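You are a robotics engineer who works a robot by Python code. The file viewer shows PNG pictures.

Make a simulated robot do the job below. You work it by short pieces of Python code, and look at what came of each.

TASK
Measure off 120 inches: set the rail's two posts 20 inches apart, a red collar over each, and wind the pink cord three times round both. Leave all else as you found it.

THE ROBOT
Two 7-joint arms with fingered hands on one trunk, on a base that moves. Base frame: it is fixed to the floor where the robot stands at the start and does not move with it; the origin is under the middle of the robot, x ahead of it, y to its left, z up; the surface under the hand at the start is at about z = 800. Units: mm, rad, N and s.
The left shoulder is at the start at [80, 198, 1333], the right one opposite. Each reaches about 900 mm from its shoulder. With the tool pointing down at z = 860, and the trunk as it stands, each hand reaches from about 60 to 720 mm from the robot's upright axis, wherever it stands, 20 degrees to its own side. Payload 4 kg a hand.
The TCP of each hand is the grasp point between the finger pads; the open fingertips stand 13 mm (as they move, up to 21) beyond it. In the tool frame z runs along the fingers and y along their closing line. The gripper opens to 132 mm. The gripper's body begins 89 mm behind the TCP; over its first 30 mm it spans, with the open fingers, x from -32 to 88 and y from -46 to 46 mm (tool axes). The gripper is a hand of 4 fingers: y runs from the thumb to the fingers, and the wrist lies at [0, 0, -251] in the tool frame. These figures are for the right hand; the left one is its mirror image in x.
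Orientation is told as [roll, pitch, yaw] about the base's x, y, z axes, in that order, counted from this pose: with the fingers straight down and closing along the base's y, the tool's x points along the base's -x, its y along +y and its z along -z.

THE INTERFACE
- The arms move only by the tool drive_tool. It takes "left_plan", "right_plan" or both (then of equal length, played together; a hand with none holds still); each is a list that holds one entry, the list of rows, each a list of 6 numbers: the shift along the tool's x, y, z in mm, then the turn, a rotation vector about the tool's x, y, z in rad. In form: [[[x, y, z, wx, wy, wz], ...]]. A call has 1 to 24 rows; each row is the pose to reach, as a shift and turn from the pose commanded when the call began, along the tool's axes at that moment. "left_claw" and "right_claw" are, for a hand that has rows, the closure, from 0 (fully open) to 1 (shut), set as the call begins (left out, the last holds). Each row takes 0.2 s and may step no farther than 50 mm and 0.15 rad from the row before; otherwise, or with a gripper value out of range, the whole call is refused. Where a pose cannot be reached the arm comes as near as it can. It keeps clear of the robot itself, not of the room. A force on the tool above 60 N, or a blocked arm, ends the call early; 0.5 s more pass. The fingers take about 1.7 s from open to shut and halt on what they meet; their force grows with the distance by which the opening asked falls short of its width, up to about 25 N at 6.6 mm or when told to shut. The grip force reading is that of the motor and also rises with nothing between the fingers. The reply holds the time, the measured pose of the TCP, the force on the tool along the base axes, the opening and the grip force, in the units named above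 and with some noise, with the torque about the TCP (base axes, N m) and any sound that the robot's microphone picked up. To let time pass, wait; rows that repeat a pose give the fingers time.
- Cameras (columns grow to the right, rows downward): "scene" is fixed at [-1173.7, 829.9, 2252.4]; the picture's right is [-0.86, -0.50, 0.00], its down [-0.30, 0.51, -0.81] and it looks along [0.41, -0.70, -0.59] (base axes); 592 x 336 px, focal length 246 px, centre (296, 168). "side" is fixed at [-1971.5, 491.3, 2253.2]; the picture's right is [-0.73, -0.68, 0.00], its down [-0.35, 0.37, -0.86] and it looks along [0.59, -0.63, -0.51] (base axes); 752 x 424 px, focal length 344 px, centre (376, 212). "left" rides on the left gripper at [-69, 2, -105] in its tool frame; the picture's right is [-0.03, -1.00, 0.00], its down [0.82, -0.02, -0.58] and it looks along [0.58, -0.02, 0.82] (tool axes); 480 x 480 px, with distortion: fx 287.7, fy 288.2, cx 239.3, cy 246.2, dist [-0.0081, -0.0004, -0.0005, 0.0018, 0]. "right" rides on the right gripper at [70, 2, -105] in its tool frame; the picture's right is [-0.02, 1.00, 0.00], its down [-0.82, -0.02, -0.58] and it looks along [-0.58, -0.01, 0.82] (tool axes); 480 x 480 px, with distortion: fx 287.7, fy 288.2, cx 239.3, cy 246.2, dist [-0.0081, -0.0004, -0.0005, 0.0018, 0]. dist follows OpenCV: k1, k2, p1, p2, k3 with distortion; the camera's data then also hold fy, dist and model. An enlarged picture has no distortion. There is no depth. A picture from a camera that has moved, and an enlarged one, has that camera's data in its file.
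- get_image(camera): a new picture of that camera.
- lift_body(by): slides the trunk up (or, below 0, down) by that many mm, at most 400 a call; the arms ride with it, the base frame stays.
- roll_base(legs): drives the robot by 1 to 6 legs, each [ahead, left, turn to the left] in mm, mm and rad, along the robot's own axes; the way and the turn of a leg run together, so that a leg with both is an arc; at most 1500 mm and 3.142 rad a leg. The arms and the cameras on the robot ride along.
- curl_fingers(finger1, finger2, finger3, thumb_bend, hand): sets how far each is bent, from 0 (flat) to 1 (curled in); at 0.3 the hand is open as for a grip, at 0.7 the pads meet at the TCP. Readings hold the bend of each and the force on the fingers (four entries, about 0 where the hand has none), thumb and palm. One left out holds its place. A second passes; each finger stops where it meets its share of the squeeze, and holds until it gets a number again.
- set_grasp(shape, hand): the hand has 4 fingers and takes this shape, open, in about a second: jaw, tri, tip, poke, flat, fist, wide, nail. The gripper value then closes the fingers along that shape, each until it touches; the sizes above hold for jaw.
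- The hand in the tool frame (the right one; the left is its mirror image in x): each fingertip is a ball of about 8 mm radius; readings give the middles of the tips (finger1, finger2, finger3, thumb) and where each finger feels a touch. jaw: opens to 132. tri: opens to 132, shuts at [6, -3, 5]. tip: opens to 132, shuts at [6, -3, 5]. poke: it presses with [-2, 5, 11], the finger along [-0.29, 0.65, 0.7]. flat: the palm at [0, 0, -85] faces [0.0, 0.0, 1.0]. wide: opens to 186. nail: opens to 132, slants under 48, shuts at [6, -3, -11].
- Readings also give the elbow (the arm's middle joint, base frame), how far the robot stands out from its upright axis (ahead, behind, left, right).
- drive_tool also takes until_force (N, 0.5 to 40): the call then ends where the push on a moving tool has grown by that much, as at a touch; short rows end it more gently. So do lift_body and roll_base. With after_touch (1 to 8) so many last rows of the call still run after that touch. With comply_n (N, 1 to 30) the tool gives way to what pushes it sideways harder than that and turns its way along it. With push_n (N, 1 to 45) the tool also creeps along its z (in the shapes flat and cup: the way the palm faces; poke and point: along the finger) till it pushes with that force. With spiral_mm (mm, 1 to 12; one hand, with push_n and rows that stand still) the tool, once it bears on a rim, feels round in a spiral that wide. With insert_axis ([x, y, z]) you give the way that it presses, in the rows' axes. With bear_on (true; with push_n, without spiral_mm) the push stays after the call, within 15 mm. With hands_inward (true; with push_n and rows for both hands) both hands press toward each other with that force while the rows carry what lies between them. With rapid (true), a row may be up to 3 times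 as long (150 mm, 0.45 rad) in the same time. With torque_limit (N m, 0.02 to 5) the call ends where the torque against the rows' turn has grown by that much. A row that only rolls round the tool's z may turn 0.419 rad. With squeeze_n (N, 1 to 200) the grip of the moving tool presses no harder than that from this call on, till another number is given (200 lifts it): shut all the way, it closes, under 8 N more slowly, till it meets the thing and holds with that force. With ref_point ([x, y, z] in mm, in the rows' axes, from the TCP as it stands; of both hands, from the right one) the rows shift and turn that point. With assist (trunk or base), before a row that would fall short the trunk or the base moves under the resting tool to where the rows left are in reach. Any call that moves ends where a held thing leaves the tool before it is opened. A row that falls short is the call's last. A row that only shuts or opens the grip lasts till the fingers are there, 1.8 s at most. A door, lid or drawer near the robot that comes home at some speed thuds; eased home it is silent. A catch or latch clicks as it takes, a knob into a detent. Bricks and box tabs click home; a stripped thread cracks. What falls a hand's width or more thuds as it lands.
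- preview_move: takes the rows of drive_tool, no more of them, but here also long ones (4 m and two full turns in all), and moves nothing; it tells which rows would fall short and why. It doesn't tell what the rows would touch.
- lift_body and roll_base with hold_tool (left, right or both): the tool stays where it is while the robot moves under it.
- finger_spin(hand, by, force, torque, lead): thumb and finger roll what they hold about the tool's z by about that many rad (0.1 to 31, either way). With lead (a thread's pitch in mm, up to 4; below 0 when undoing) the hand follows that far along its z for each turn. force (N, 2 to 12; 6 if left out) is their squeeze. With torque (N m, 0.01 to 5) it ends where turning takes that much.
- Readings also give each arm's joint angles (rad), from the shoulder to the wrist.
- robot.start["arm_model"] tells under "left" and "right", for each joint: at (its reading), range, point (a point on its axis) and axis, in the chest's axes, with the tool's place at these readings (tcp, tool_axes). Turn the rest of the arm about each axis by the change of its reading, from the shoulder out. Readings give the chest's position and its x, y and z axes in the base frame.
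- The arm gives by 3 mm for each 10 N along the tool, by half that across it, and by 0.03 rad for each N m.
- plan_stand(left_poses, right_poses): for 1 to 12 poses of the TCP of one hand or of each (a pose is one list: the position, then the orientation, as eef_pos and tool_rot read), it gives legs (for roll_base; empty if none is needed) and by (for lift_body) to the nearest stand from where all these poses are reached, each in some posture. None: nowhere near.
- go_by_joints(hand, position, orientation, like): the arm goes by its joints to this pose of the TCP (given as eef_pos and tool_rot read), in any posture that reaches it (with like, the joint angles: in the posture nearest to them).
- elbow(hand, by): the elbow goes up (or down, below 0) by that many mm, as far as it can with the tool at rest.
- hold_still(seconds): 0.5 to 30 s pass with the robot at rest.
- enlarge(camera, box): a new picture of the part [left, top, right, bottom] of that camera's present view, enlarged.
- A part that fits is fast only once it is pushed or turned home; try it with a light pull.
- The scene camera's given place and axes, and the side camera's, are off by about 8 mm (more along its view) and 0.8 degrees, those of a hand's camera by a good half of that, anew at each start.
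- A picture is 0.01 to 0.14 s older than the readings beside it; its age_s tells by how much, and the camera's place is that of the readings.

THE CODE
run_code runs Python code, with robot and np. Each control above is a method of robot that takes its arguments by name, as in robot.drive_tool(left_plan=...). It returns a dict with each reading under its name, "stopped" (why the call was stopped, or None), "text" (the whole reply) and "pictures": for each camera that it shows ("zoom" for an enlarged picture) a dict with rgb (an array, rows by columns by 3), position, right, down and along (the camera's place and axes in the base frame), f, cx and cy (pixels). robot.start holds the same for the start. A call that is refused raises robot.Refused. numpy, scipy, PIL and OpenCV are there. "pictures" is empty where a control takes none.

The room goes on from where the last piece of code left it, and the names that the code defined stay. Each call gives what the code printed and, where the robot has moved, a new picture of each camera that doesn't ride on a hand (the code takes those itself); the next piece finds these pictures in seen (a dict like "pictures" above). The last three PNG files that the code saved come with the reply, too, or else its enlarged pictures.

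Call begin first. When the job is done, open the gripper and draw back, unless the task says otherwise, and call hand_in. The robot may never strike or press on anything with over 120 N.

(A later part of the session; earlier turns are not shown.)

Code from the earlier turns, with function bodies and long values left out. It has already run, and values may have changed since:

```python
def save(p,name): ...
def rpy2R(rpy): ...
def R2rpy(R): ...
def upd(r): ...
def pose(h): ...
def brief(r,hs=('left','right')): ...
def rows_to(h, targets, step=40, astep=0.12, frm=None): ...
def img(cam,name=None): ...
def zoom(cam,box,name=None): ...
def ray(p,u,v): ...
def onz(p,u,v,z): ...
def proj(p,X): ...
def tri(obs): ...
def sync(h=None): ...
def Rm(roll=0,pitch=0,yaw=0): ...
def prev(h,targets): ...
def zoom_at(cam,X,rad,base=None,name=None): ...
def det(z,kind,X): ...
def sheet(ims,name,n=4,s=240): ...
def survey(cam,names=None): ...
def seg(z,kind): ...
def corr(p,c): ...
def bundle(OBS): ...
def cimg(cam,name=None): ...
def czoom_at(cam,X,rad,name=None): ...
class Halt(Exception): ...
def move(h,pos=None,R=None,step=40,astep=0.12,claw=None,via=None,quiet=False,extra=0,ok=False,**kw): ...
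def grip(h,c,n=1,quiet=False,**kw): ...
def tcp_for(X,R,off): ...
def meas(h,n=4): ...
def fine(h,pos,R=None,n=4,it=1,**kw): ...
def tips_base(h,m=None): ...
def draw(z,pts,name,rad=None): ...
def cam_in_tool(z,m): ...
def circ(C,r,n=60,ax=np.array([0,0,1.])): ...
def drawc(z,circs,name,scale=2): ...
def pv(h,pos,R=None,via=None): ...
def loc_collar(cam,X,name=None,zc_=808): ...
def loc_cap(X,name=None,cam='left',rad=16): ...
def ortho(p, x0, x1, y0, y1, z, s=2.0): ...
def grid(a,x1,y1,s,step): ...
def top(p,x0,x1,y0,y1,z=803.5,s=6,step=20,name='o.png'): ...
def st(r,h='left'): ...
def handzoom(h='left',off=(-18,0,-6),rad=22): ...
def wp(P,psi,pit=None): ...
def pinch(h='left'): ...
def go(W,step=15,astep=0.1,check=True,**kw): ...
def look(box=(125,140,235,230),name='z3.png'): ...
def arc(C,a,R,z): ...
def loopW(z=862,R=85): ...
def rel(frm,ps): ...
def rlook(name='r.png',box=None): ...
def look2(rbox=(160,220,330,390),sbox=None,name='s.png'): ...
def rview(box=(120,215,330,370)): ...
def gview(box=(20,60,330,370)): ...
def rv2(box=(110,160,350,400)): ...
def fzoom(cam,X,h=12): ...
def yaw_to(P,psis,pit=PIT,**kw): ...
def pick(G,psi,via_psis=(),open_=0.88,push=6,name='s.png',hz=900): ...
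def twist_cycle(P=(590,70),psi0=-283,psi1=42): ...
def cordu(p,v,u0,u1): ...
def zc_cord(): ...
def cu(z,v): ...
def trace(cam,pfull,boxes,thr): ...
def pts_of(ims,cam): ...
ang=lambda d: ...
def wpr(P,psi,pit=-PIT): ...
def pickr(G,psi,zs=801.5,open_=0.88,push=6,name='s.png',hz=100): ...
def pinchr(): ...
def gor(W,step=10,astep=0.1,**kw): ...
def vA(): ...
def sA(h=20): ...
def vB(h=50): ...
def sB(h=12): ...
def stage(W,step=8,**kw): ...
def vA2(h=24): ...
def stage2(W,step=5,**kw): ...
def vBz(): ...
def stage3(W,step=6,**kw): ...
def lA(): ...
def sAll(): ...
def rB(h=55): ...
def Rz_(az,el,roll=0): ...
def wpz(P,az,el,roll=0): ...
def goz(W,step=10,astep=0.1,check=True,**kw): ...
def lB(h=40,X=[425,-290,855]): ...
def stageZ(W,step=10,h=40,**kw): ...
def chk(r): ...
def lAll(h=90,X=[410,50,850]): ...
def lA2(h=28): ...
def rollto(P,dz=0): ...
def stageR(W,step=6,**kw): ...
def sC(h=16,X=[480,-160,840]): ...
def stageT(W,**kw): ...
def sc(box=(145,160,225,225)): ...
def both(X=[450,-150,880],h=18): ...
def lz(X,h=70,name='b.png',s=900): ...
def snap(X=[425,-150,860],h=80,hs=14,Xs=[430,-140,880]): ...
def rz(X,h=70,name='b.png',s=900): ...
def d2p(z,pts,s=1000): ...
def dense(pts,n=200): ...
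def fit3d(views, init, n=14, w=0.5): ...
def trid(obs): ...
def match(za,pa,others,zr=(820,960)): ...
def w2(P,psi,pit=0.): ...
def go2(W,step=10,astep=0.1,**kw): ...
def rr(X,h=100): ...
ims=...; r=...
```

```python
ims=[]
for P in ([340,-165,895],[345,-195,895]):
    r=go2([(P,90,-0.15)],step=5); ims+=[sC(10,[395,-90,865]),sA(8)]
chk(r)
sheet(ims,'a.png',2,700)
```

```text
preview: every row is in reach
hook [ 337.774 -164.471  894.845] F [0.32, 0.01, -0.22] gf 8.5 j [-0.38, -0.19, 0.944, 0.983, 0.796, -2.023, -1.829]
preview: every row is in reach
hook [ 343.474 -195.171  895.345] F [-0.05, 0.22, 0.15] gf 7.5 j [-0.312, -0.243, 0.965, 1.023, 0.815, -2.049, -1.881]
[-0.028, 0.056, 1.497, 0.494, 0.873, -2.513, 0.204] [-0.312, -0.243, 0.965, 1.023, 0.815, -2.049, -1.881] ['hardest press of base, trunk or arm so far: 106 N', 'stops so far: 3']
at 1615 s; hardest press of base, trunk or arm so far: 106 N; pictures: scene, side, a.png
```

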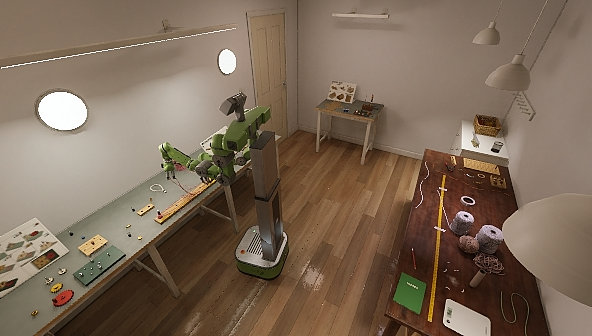

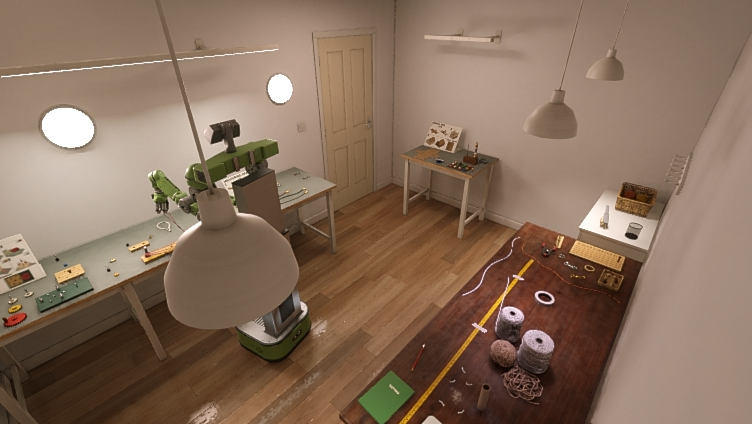

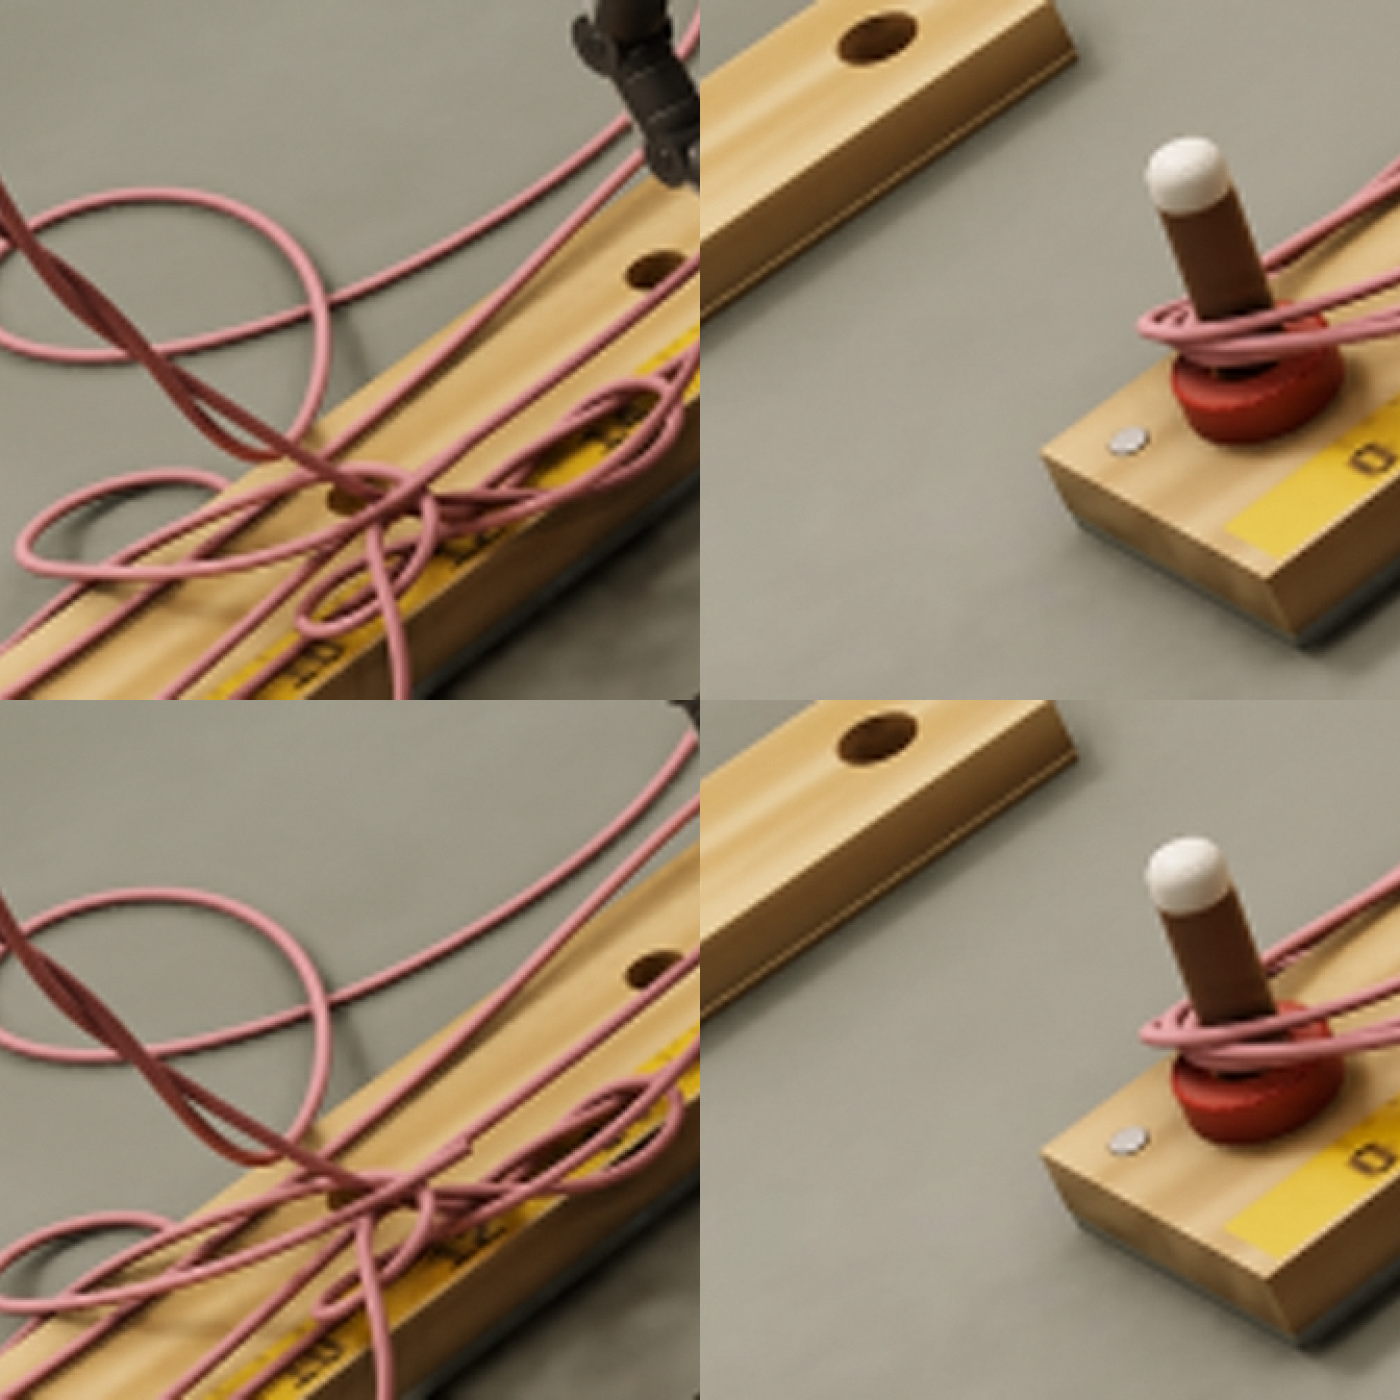

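```python
r=go2([([345,-190,875],90,-0.1)],step=5)
grip('right',0.5,n=8,quiet=True)
r=go2([([345,-195,950],90,-0.1)],step=10)
grip('right',0.2,n=4,quiet=True)
r=gor([([385,-145,950],90,-0.1)],step=15); chk(r)
zr1=rz([390,-90,845],110,'a.png',1000)
r=gor([([335,-110,950],40,-0.1)],step=15); chk(r)
zr2=rz([385,-80,845],110,'b.png',1000)
```

```text
preview: every row is in reach
hook [ 343.924 -188.9    876.064] F [0.11, -0.06, -0.35] gf 8.2 j [-0.349, -0.192, 0.909, 0.977, 0.744, -2.002, -1.873]
preview: every row is in reach
hook [ 342.124 -194.4    951.664] F [0.58, 0.26, 0.41] gf 0.0 j [-0.339, -0.272, 1.14, 0.995, 0.899, -2.262, -1.717]
preview: every row is in reach
pinchr [ 383.195 -145.201  950.776] F [0.11, 0.61, 0.14] gf 0.0 j [-0.438, 0.129, 0.942, 0.728, 0.822, -2.15, -1.693]
[-0.03, 0.054, 1.501, 0.494, 0.873, -2.513, 0.204] [-0.438, 0.129, 0.942, 0.728, 0.822, -2.15, -1.693] ['hardest press of base, trunk or arm so far: 106 N', 'stops so far: 3']
preview: every row is in reach
pinchr [ 331.777 -108.85   952.713] F [-0.34, 0.18, -0.4] gf 0.1 j [-0.572, 0.037, 1.082, 0.672, 0.696, -2.086, -0.744]
[-0.028, 0.061, 1.506, 0.485, 0.88, -2.52, 0.209] [-0.572, 0.037, 1.082, 0.672, 0.696, -2.086, -0.744] ['hardest press of base, trunk or arm so far: 106 N', 'stops so far: 3']
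at 1629 s; hardest press of base, trunk or arm so far: 106 N; pictures: scene, side, a.png, b.png
```

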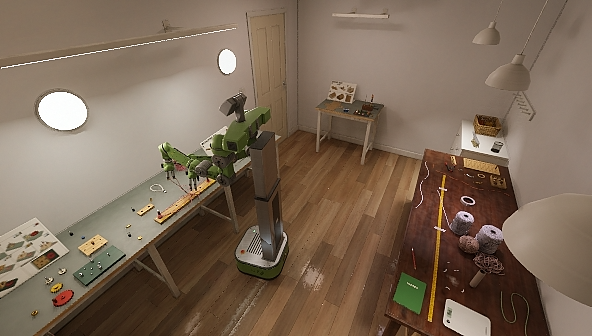

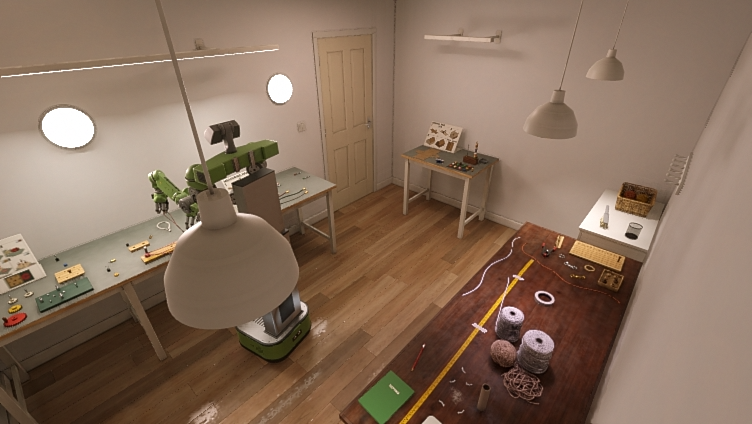

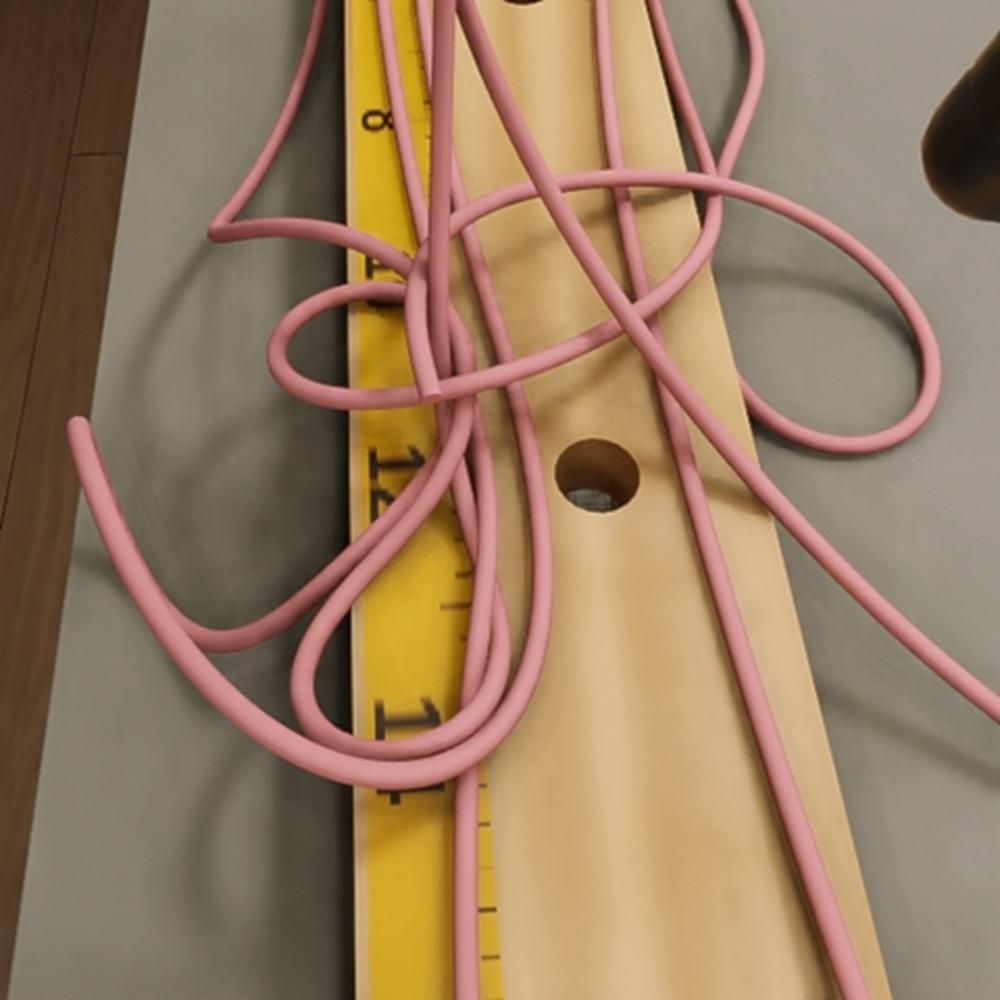

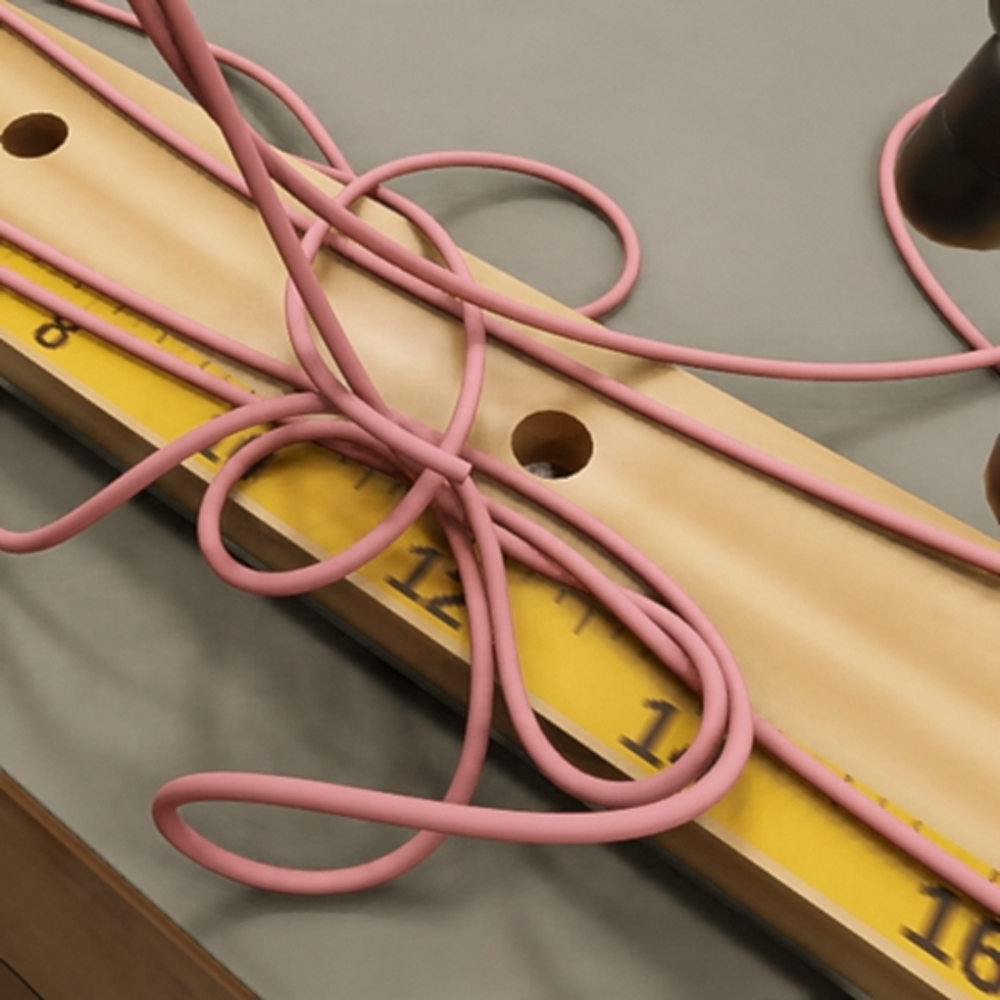

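```python
print(trid([(zr1,(432,395)),(zr2,(465,470))]), trid([(zr1,(455,440)),(zr2,(470,510))]))
a=rr([385,-72,838],40)
r=gor([([335,-75,930],0,-0.35)],step=15); chk(r)
b=rr([385,-72,838],40)
r=gor([([345,-45,930],-35,-0.35)],step=15); chk(r)
c=rr([385,-72,838],40)
d=sC(5,[385,-72,838])
sheet([a,b,c,d],'a.png',2,700)
```

```text
(array([379.775, -77.541, 859.586]), [0.2, 0.2]) (array([383.461, -76.047, 841.497]), [1.0, 1.0])
preview: every row is in reach
pinchr [332.106 -74.805 928.731] F [0.19, -0.19, 0.07] gf 0.1 j [-0.728, -0.003, 1.04, 0.696, 0.297, -1.854, -0.024]
[-0.028, 0.061, 1.506, 0.485, 0.878, -2.52, 0.209] [-0.728, -0.003, 1.04, 0.696, 0.297, -1.854, -0.024] ['hardest press of base, trunk or arm so far: 106 N', 'stops so far: 3']
preview: every row is in reach
pinchr [341.939 -43.612 931.912] F [-0.01, -0.16, 0.03] gf 0.0 j [-0.764, 0.382, 0.853, 0.354, 0.286, -1.958, 0.681]
[-0.03, 0.059, 1.508, 0.485, 0.88, -2.522, 0.211] [-0.764, 0.382, 0.853, 0.354, 0.286, -1.958, 0.681] ['hardest press of base, trunk or arm so far: 106 N', 'stops so far: 3']
at 1633 s; hardest press of base, trunk or arm so far: 106 N; pictures: scene, side, a.png
```

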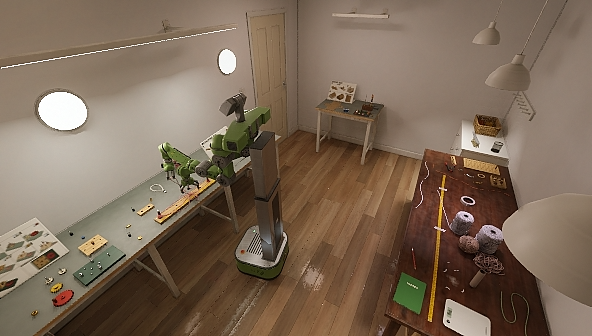

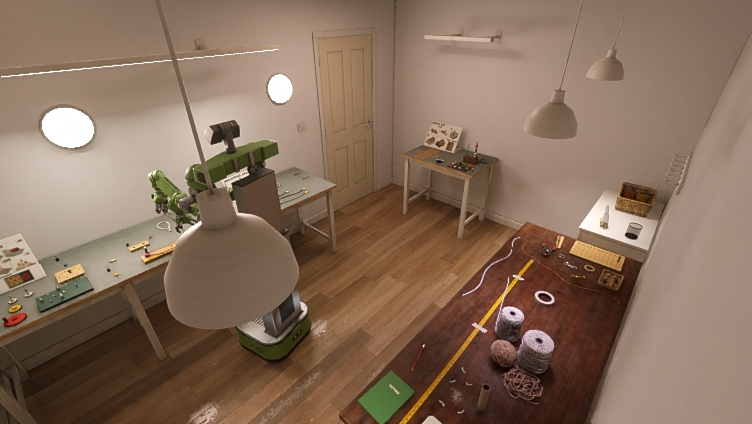

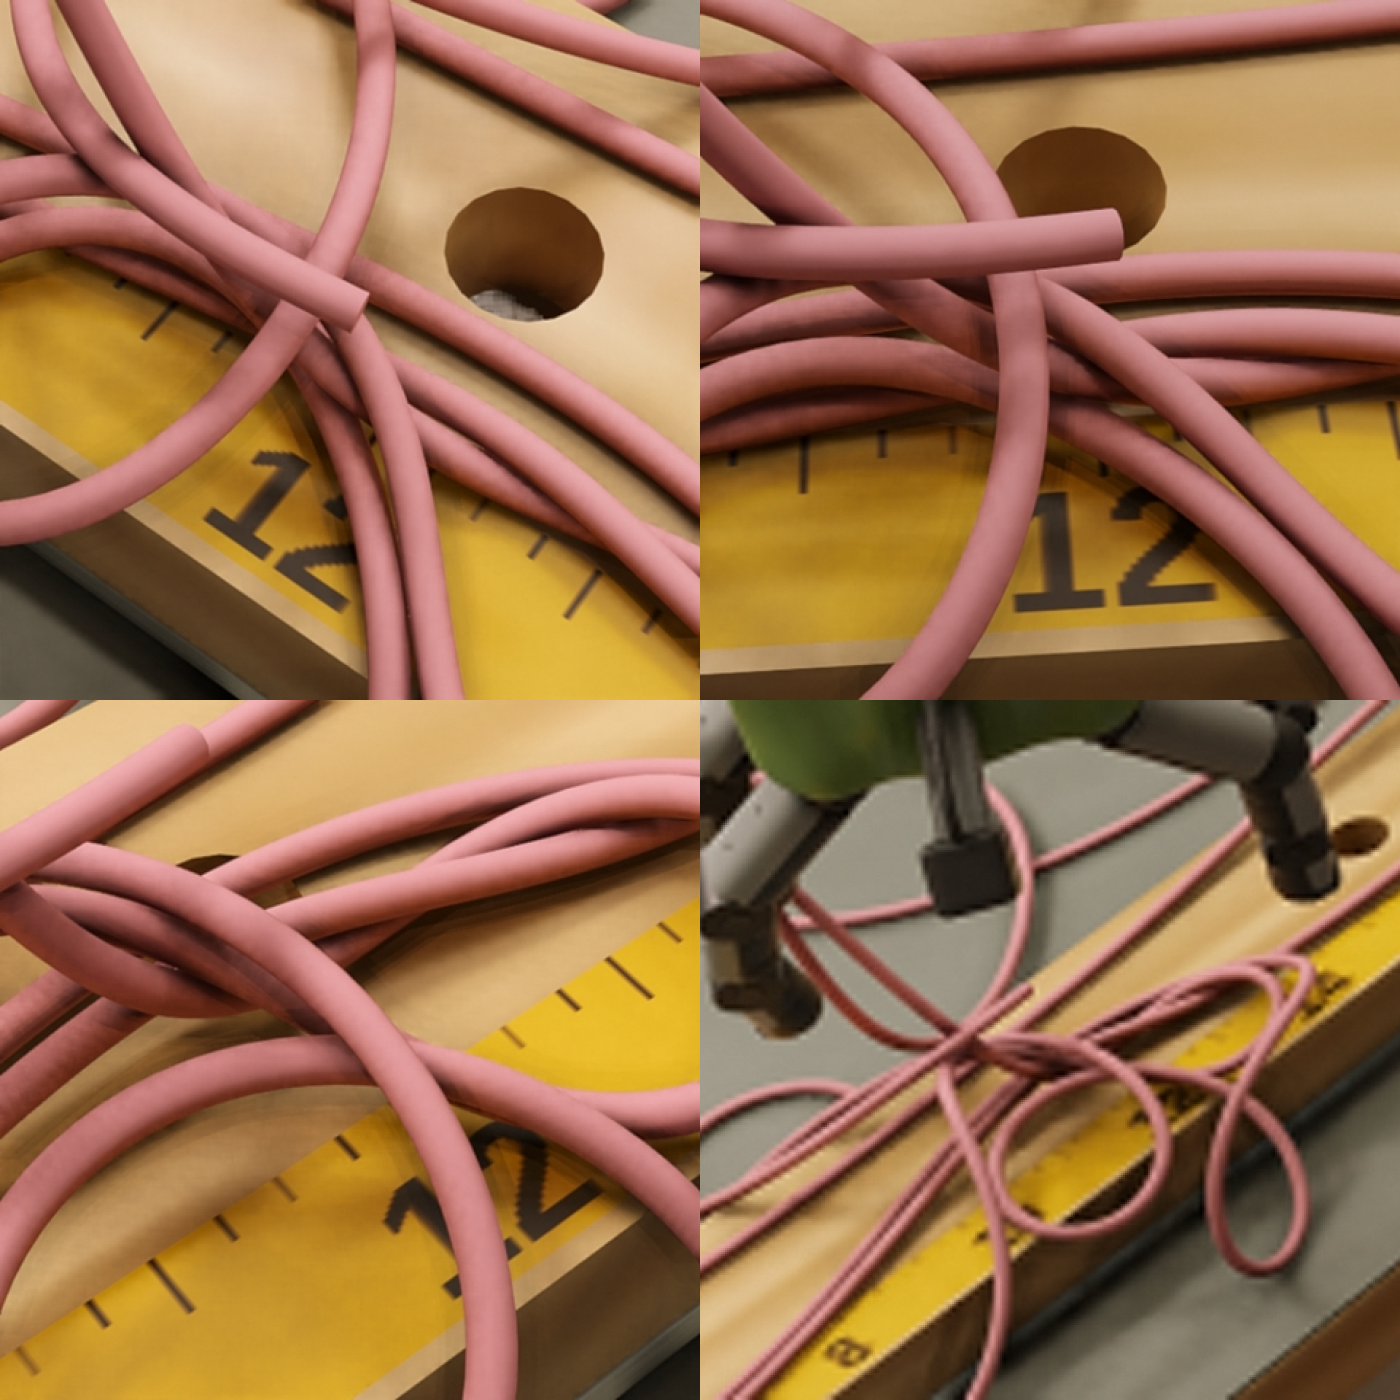

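```python
r=gor([([335,-60,965],-25,-0.15)],step=15); chk(r)
zr1=rz([375,-85,845],110,'a.png',1000)
r=gor([([335,-110,960],35,-0.1)],step=15); chk(r)
zr2=rz([375,-85,845],110,'b.png',1000)
r=gor([([375,-140,960],90,-0.05)],step=15); chk(r)
zr3=rz([375,-85,845],110,'c.png',1000)
```

```text
preview: right hand would fall short: row 1 (row 1: the arm would meet the other arm; short by 34.0 mm and 0.279 rad; the last pose is in reach with the trunk moved by 50.0 mm; with assist the robot looks for a place from which the rows are in reach)
Traceback (most recent call last):
  File "code231", line 1, in <module>
    r=gor([([335,-60,965],-25,-0.15)],step=15); chk(r)
  File "code127", line 5, in gor
    assert pv('right',T[-1][0],T[-1][1],via=T[:-1])
           ~~^^^^^^^^^^^^^^^^^^^^^^^^^^^^^^^^^^^^^^
AssertionError
at 1633 s; hardest press of base, trunk or arm so far: 106 N; pictures: scene, side
```

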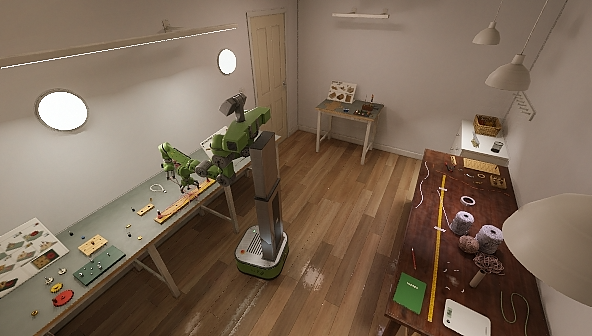

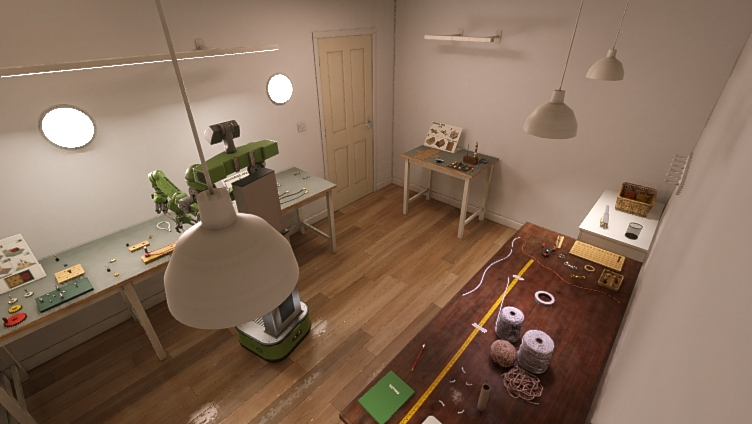

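```python
r=gor([([325,-90,945],-5,-0.3)],step=15); chk(r)
zr1=rz([375,-85,845],110,'a.png',1000)
r=gor([([335,-120,955],40,-0.1)],step=15); chk(r)
zr2=rz([375,-85,845],110,'b.png',1000)
r=gor([([375,-145,960],90,-0.05)],step=15); chk(r)
zr3=rz([375,-85,845],110,'c.png',1000)
```

```text
preview: every row is in reach
pinchr [323.019 -87.759 946.844] F [-0.31, 0.15, 0.35] gf 0.0 j [-0.71, -0.063, 1.152, 0.677, 0.377, -1.957, 0.08]
[-0.028, 0.061, 1.506, 0.485, 0.878, -2.52, 0.209] [-0.71, -0.063, 1.152, 0.677, 0.377, -1.957, 0.08] ['hardest press of base, trunk or arm so far: 106 N', 'stops so far: 3']
preview: every row is in reach
pinchr [ 333.239 -117.844  954.563] F [-0.04, 0.7, 0.15] gf 0.1 j [-0.559, -0.009, 1.138, 0.679, 0.71, -2.108, -0.744]
[-0.028, 0.066, 1.517, 0.475, 0.887, -2.531, 0.218] [-0.559, -0.009, 1.138, 0.679, 0.71, -2.108, -0.744] ['hardest press of base, trunk or arm so far: 106 N', 'stops so far: 3']
preview: every row is in reach
pinchr [ 372.916 -144.123  960.393] F [0.33, -0.02, -0.04] gf 0.1 j [-0.471, 0.126, 1.009, 0.688, 0.838, -2.239, -1.614]
[-0.028, 0.066, 1.517, 0.475, 0.887, -2.532, 0.218] [-0.471, 0.126, 1.009, 0.688, 0.838, -2.239, -1.614] ['hardest press of base, trunk or arm so far: 106 N', 'stops so far: 3']
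at 1640 s; hardest press of base, trunk or arm so far: 106 N; pictures: scene, side, a.png, b.png, c.png
```

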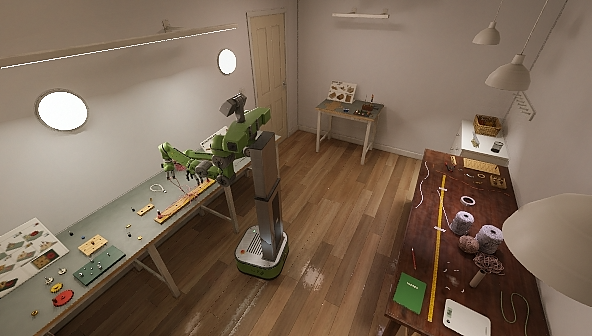

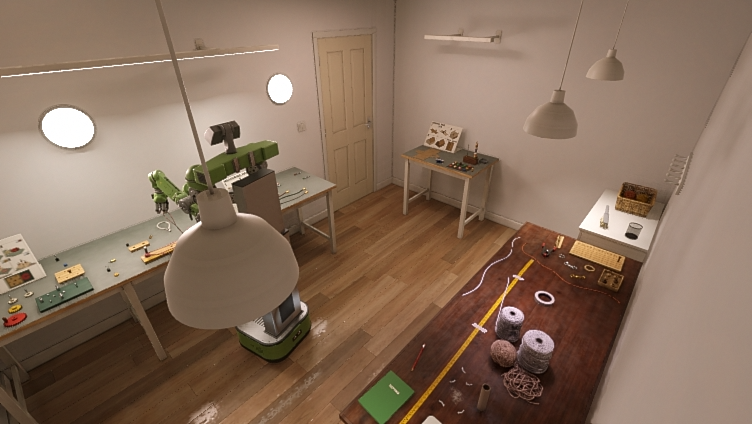

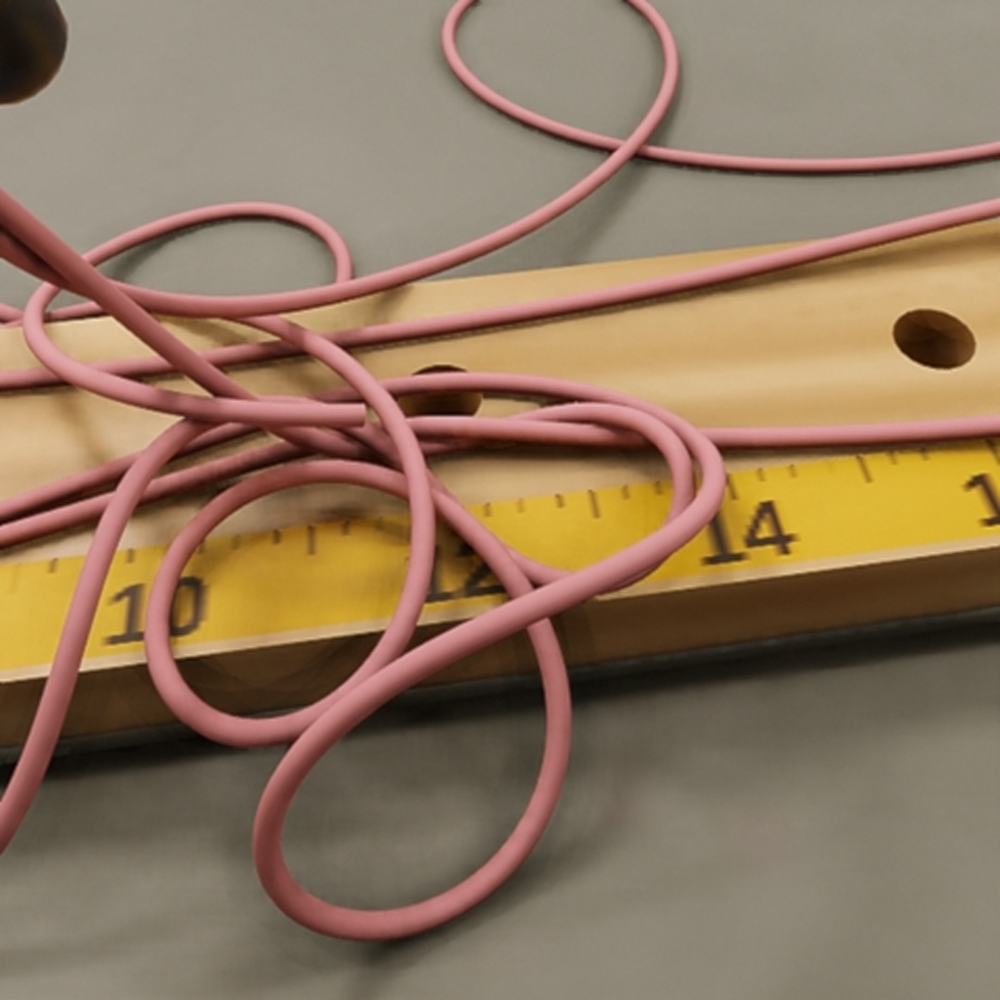

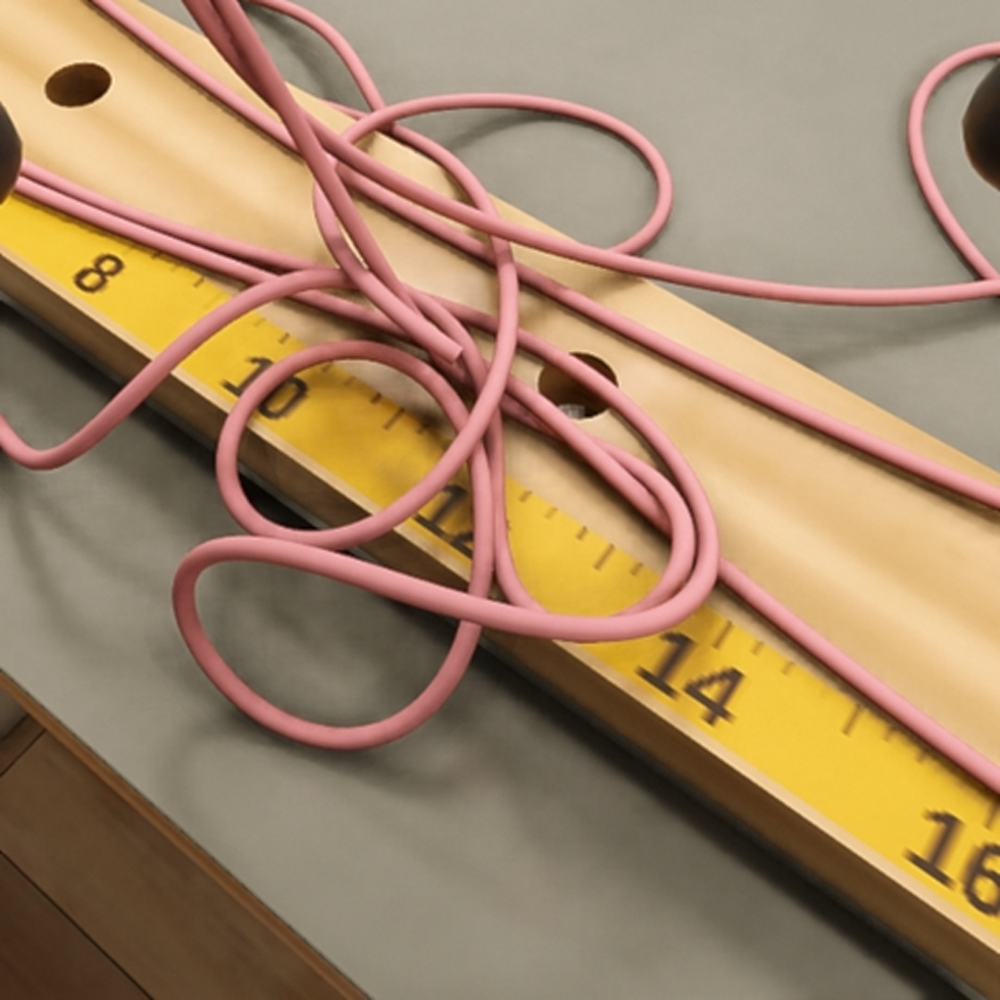

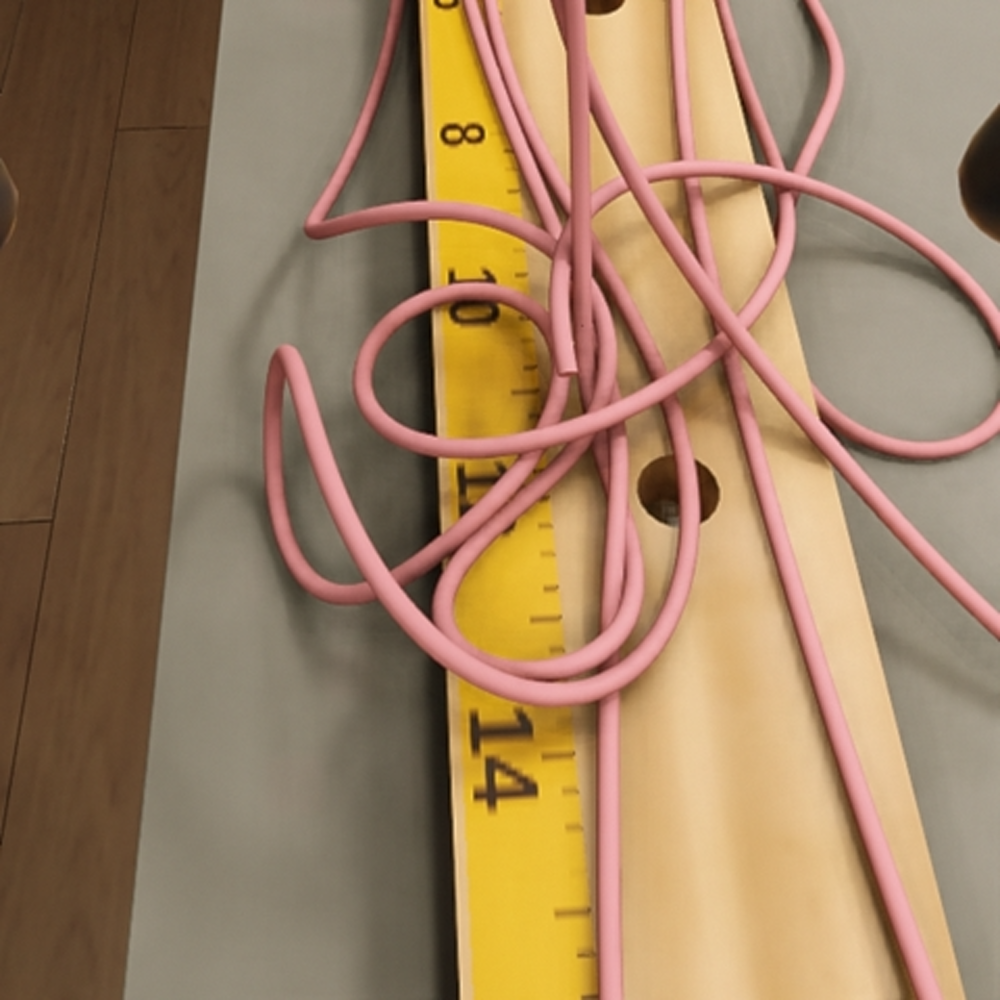

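```python
fp1=[(250,318),(330,352),(390,410),(420,490),(418,580),(385,655),(320,715),(250,735),(185,705),(157,630)]
fp2=[(440,155),(490,210),(510,280),(503,370),(465,440),(410,505),(340,540),(270,530),(230,480)]
fp3=[(785,240),(750,315),(690,368),(610,415),(520,443),(440,445),(380,420),(362,375)]
print(match(zr2,fp2,[(zr1,fp1),(zr3,fp3)],(810,900)))
ol1=[(430,495),(500,560),(550,660),(555,760),(510,865),(420,918),(340,920),(270,870),(285,780),(350,705),(450,645),(560,595),(660,545),(712,480),(670,420),(570,387),(470,378)]
ol2=[(480,450),(485,550),(465,650),(420,715),(350,738),(270,712),(200,645),(183,590),(220,548),(300,552),(400,588),(500,617),(600,628),(680,607),(708,550),(680,470),(610,390)]
ol3=[(540,450),(470,525),(400,577),(345,595),(290,560),(272,470),(280,360),(300,385),(340,520),(400,615),(480,675),(560,695),(640,660),(685,580),(688,480)]
print(match(zr2,ol2,[(zr1,ol1),(zr3,ol3)],(800,900)))
```

```text
[[428.4 -28.2 852.5  49.9]
 [431.5 -39.2 840.   10.1]
 [417.4 -55.6 842.2   3.6]
 [397.7 -69.2 844.8   3.1]
 [381.1 -73.4 845.    0.2]
 [365.8 -73.2 842.5   2.3]
 [354.7 -65.9 837.5   3.7]
 [350.8 -50.8 829.2   6.4]
 [353.4 -37.6 829.8  21.5]]
[[ 383.6  -74.8  839.8    5.4]
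 [ 370.1  -86.8  835.5    1.8]
 [ 356.1  -93.4  827.2    2.4]
 [ 344.6  -92.4  819.2    2.9]
 [ 334.1  -85.1  818.2    6.7]
 [ 331.2  -65.9  804.8    7.9]
 [ 329.5  -51.9  818.     3. ]
 [ 331.2  -50.   835.5    2.2]
 [ 335.5  -59.5  856.     4.1]
 [ 342.7  -70.6  857.     5.8]
 [ 346.9  -88.6  860.5    0.7]
 [ 358.8  -99.1  844.     1.2]
 [ 361.4 -116.4  859.2    3.3]
 [ 377.5 -122.   846.8    2.4]
 [ 392.5 -118.9  840.     1.7]
 [ 406.5 -104.9  833.8    0.6]
 [ 413.7  -83.8  832.8    2.5]]
at 1640 s; hardest press of base, trunk or arm so far: 106 N; pictures: none, as the robot has not moved
```

```python
r=gor([([380,-300,1000],90,-0.1)],step=25); chk(r)
r=go([([410,60,1075],-80),([450,80,1030],-40)],step=10,astep=0.08); chk(r)
ims=[sC(16,[450,-30,870])]
r=upd(robot.roll_base(legs=[[90,15,-0.14]],hold_tool='left')); sync(); print(r['stopped'],r['robot x, y, heading'],pinch(),pinchr()); chk(r)
ims+=[sC(16,[450,-30,870])]
sheet(ims,'a.png',2,700)
```

```text
preview: every row is in reach
pinchr [ 376.847 -301.12  1000.563] F [0.39, -0.26, 0.24] gf 0.0 j [-0.145, -0.321, 1.384, 0.908, 1.082, -2.494, -1.73]
[-0.028, 0.068, 1.515, 0.473, 0.887, -2.531, 0.216] [-0.145, -0.321, 1.384, 0.908, 1.082, -2.494, -1.73] ['hardest press of base, trunk or arm so far: 106 N', 'stops so far: 3']
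preview: every row is in reach
pinch [ 450.243   78.367 1029.149] F [0.41, -0.09, -0.22] [0.3, 0.1, 0.2] gf 11.6 j [0.005, 0.679, 0.948, 0.045, 0.635, -2.19, 1.377]
[0.005, 0.679, 0.948, 0.045, 0.635, -2.19, 1.377] [-0.147, -0.325, 1.403, 0.899, 1.091, -2.51, -1.716] ['hardest press of base, trunk or arm so far: 106 N', 'stops so far: 3']
None [-42.7, -261.6, 0.105] [ 448.323   77.15  1029.487] [ 454.249 -341.208 1000.319]
[0.157, -0.059, 1.689, 0.159, 0.766, -2.393, 1.482] [-0.145, -0.323, 1.401, 0.897, 1.091, -2.508, -1.717] ['hardest press of base, trunk or arm so far: 106 N', 'stops so far: 3']
at 1649 s; hardest press of base, trunk or arm so far: 106 N; pictures: scene, side, a.png
```

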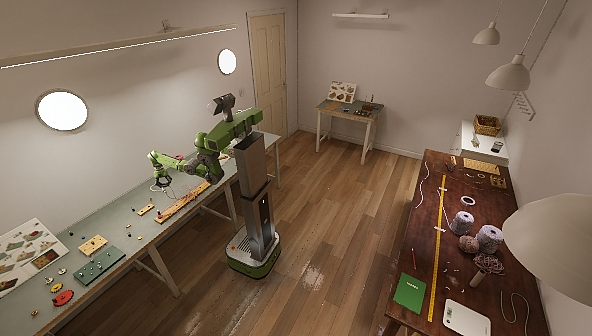

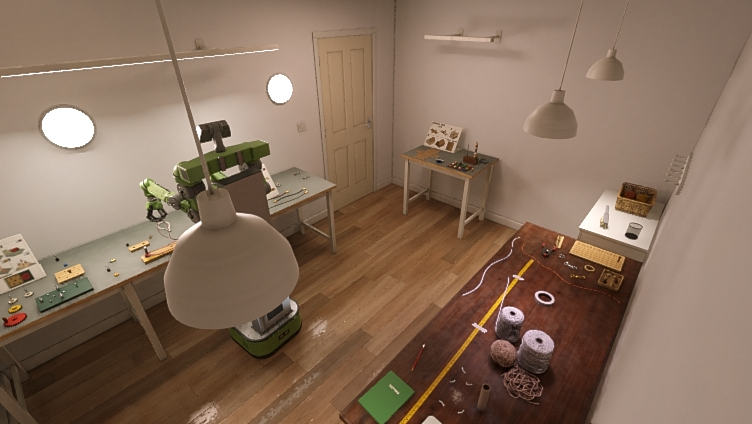

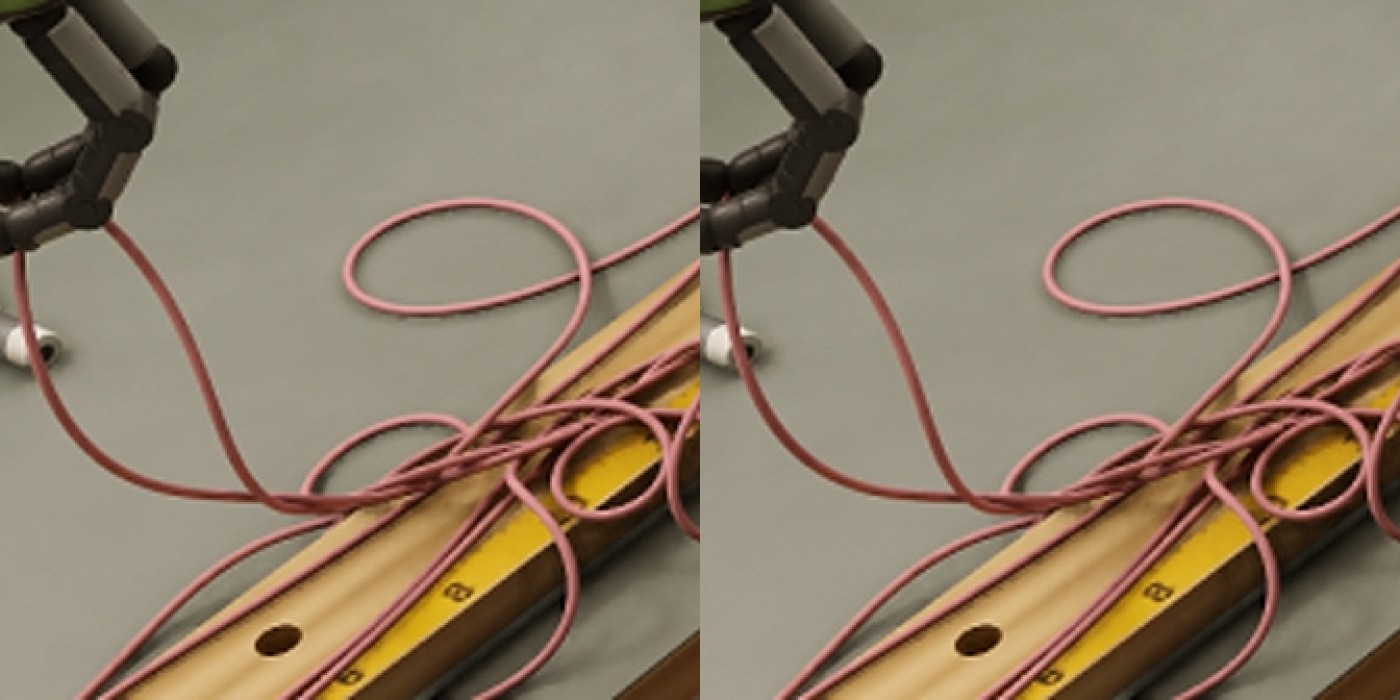

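```python
r=go([([500,110,990],-40)],step=10,astep=0.08); chk(r)
r=gor([([440,-330,1040],90,-0.1)],step=25)
r=upd(robot.lift_body(by=-80)); sync(); print(r['stopped'],r['chest position'],pinch(),pinchr()); chk(r)
r=go([([545,145,880],-40)],step=10,astep=0.08); chk(r)
ims=[sC(20,[470,20,850]),cimg('left')['rgb'][::-1,::-1].copy()]
sheet(ims,'a.png',2,700)
```

```text
preview: every row is in reach
pinch [499.923 111.15  990.387] F [0.38, 0.18, -0.35] [0.1, -0.8, -0.4] gf 11.2 j [0.194, 0.264, 1.274, 0.155, 0.651, -2.22, 1.342]
[0.194, 0.264, 1.274, 0.155, 0.651, -2.22, 1.342] [-0.145, -0.323, 1.401, 0.897, 1.091, -2.51, -1.717] ['hardest press of base, trunk or arm so far: 106 N', 'stops so far: 3']
preview: every row is in reach
pinchr [ 440.456 -328.31  1039.919] F [-0.47, 0.05, 0.12] gf 0.0 j [-0.182, -0.38, 1.58, 0.833, 1.215, -2.653, -1.698]
None [-40.3, -259.3, 1291.0] [500.323 110.85  909.587] [ 439.656 -329.71   959.519]
[0.194, 0.26, 1.267, 0.166, 0.651, -2.217, 1.34] [-0.182, -0.377, 1.56, 0.852, 1.22, -2.66, -1.693] ['hardest press of base, trunk or arm so far: 106 N', 'stops so far: 3']
preview: every row is in reach
pinch [544.723 144.35  880.887] F [0.45, 0.23, -0.3] [-0.5, -0.3, -0.1] gf 10.7 j [0.229, 0.602, 0.815, 0.199, 0.574, -2.091, 1.241]
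[0.229, 0.602, 0.815, 0.199, 0.574, -2.091, 1.241] [-0.182, -0.389, 1.632, 0.789, 1.215, -2.655, -1.698] ['hardest press of base, trunk or arm so far: 106 N', 'stops so far: 3']
at 1656 s; hardest press of base, trunk or arm so far: 106 N; pictures: scene, side, a.png
```

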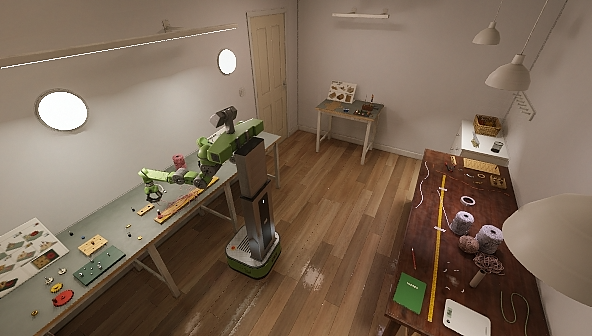

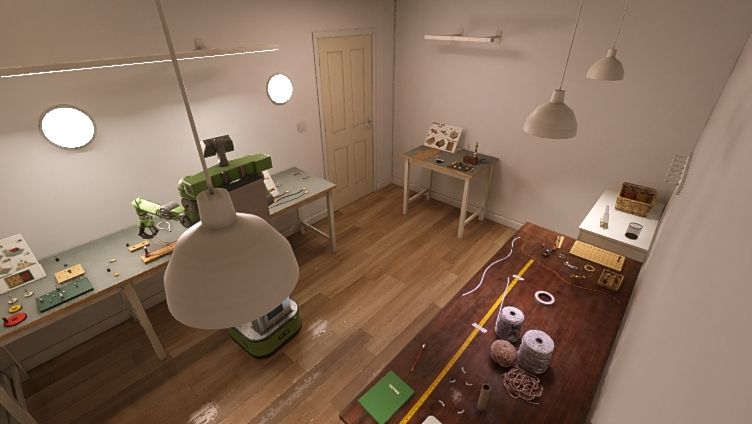

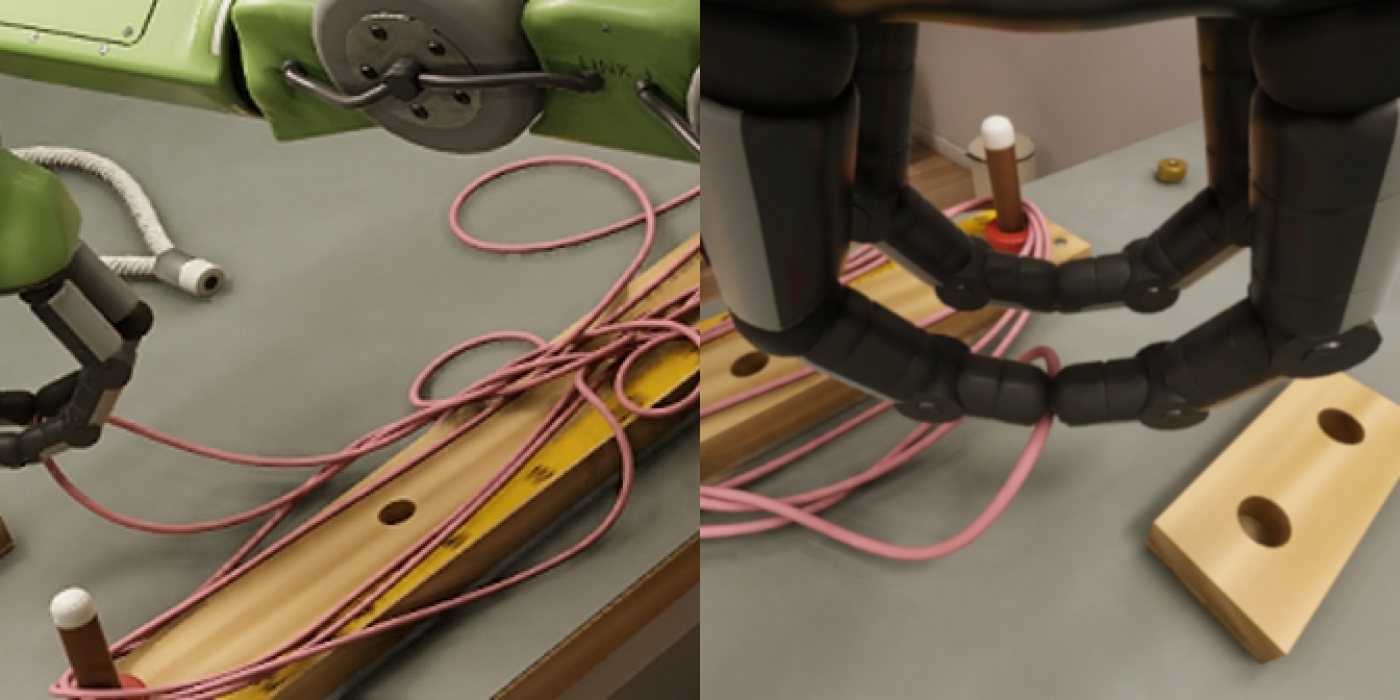

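```python
p=cimg('left')
def onz(p,u,v,z):
    o,d=ray(p,u,v); return (o+d*(z-o[2])/d[2]).round(1)
for (u,v) in [(1150,530),(1282,635),(1330,378)]:
    print(onz(p,479-(u-700)*480/700,479-v*480/700,815))
```

```text
[571.3 169.1 815. ]
[618.4 177.3 815. ]
[577.6 289.5 815. ]
at 1656 s; hardest press of base, trunk or arm so far: 106 N; pictures: none, as the robot has not moved
```

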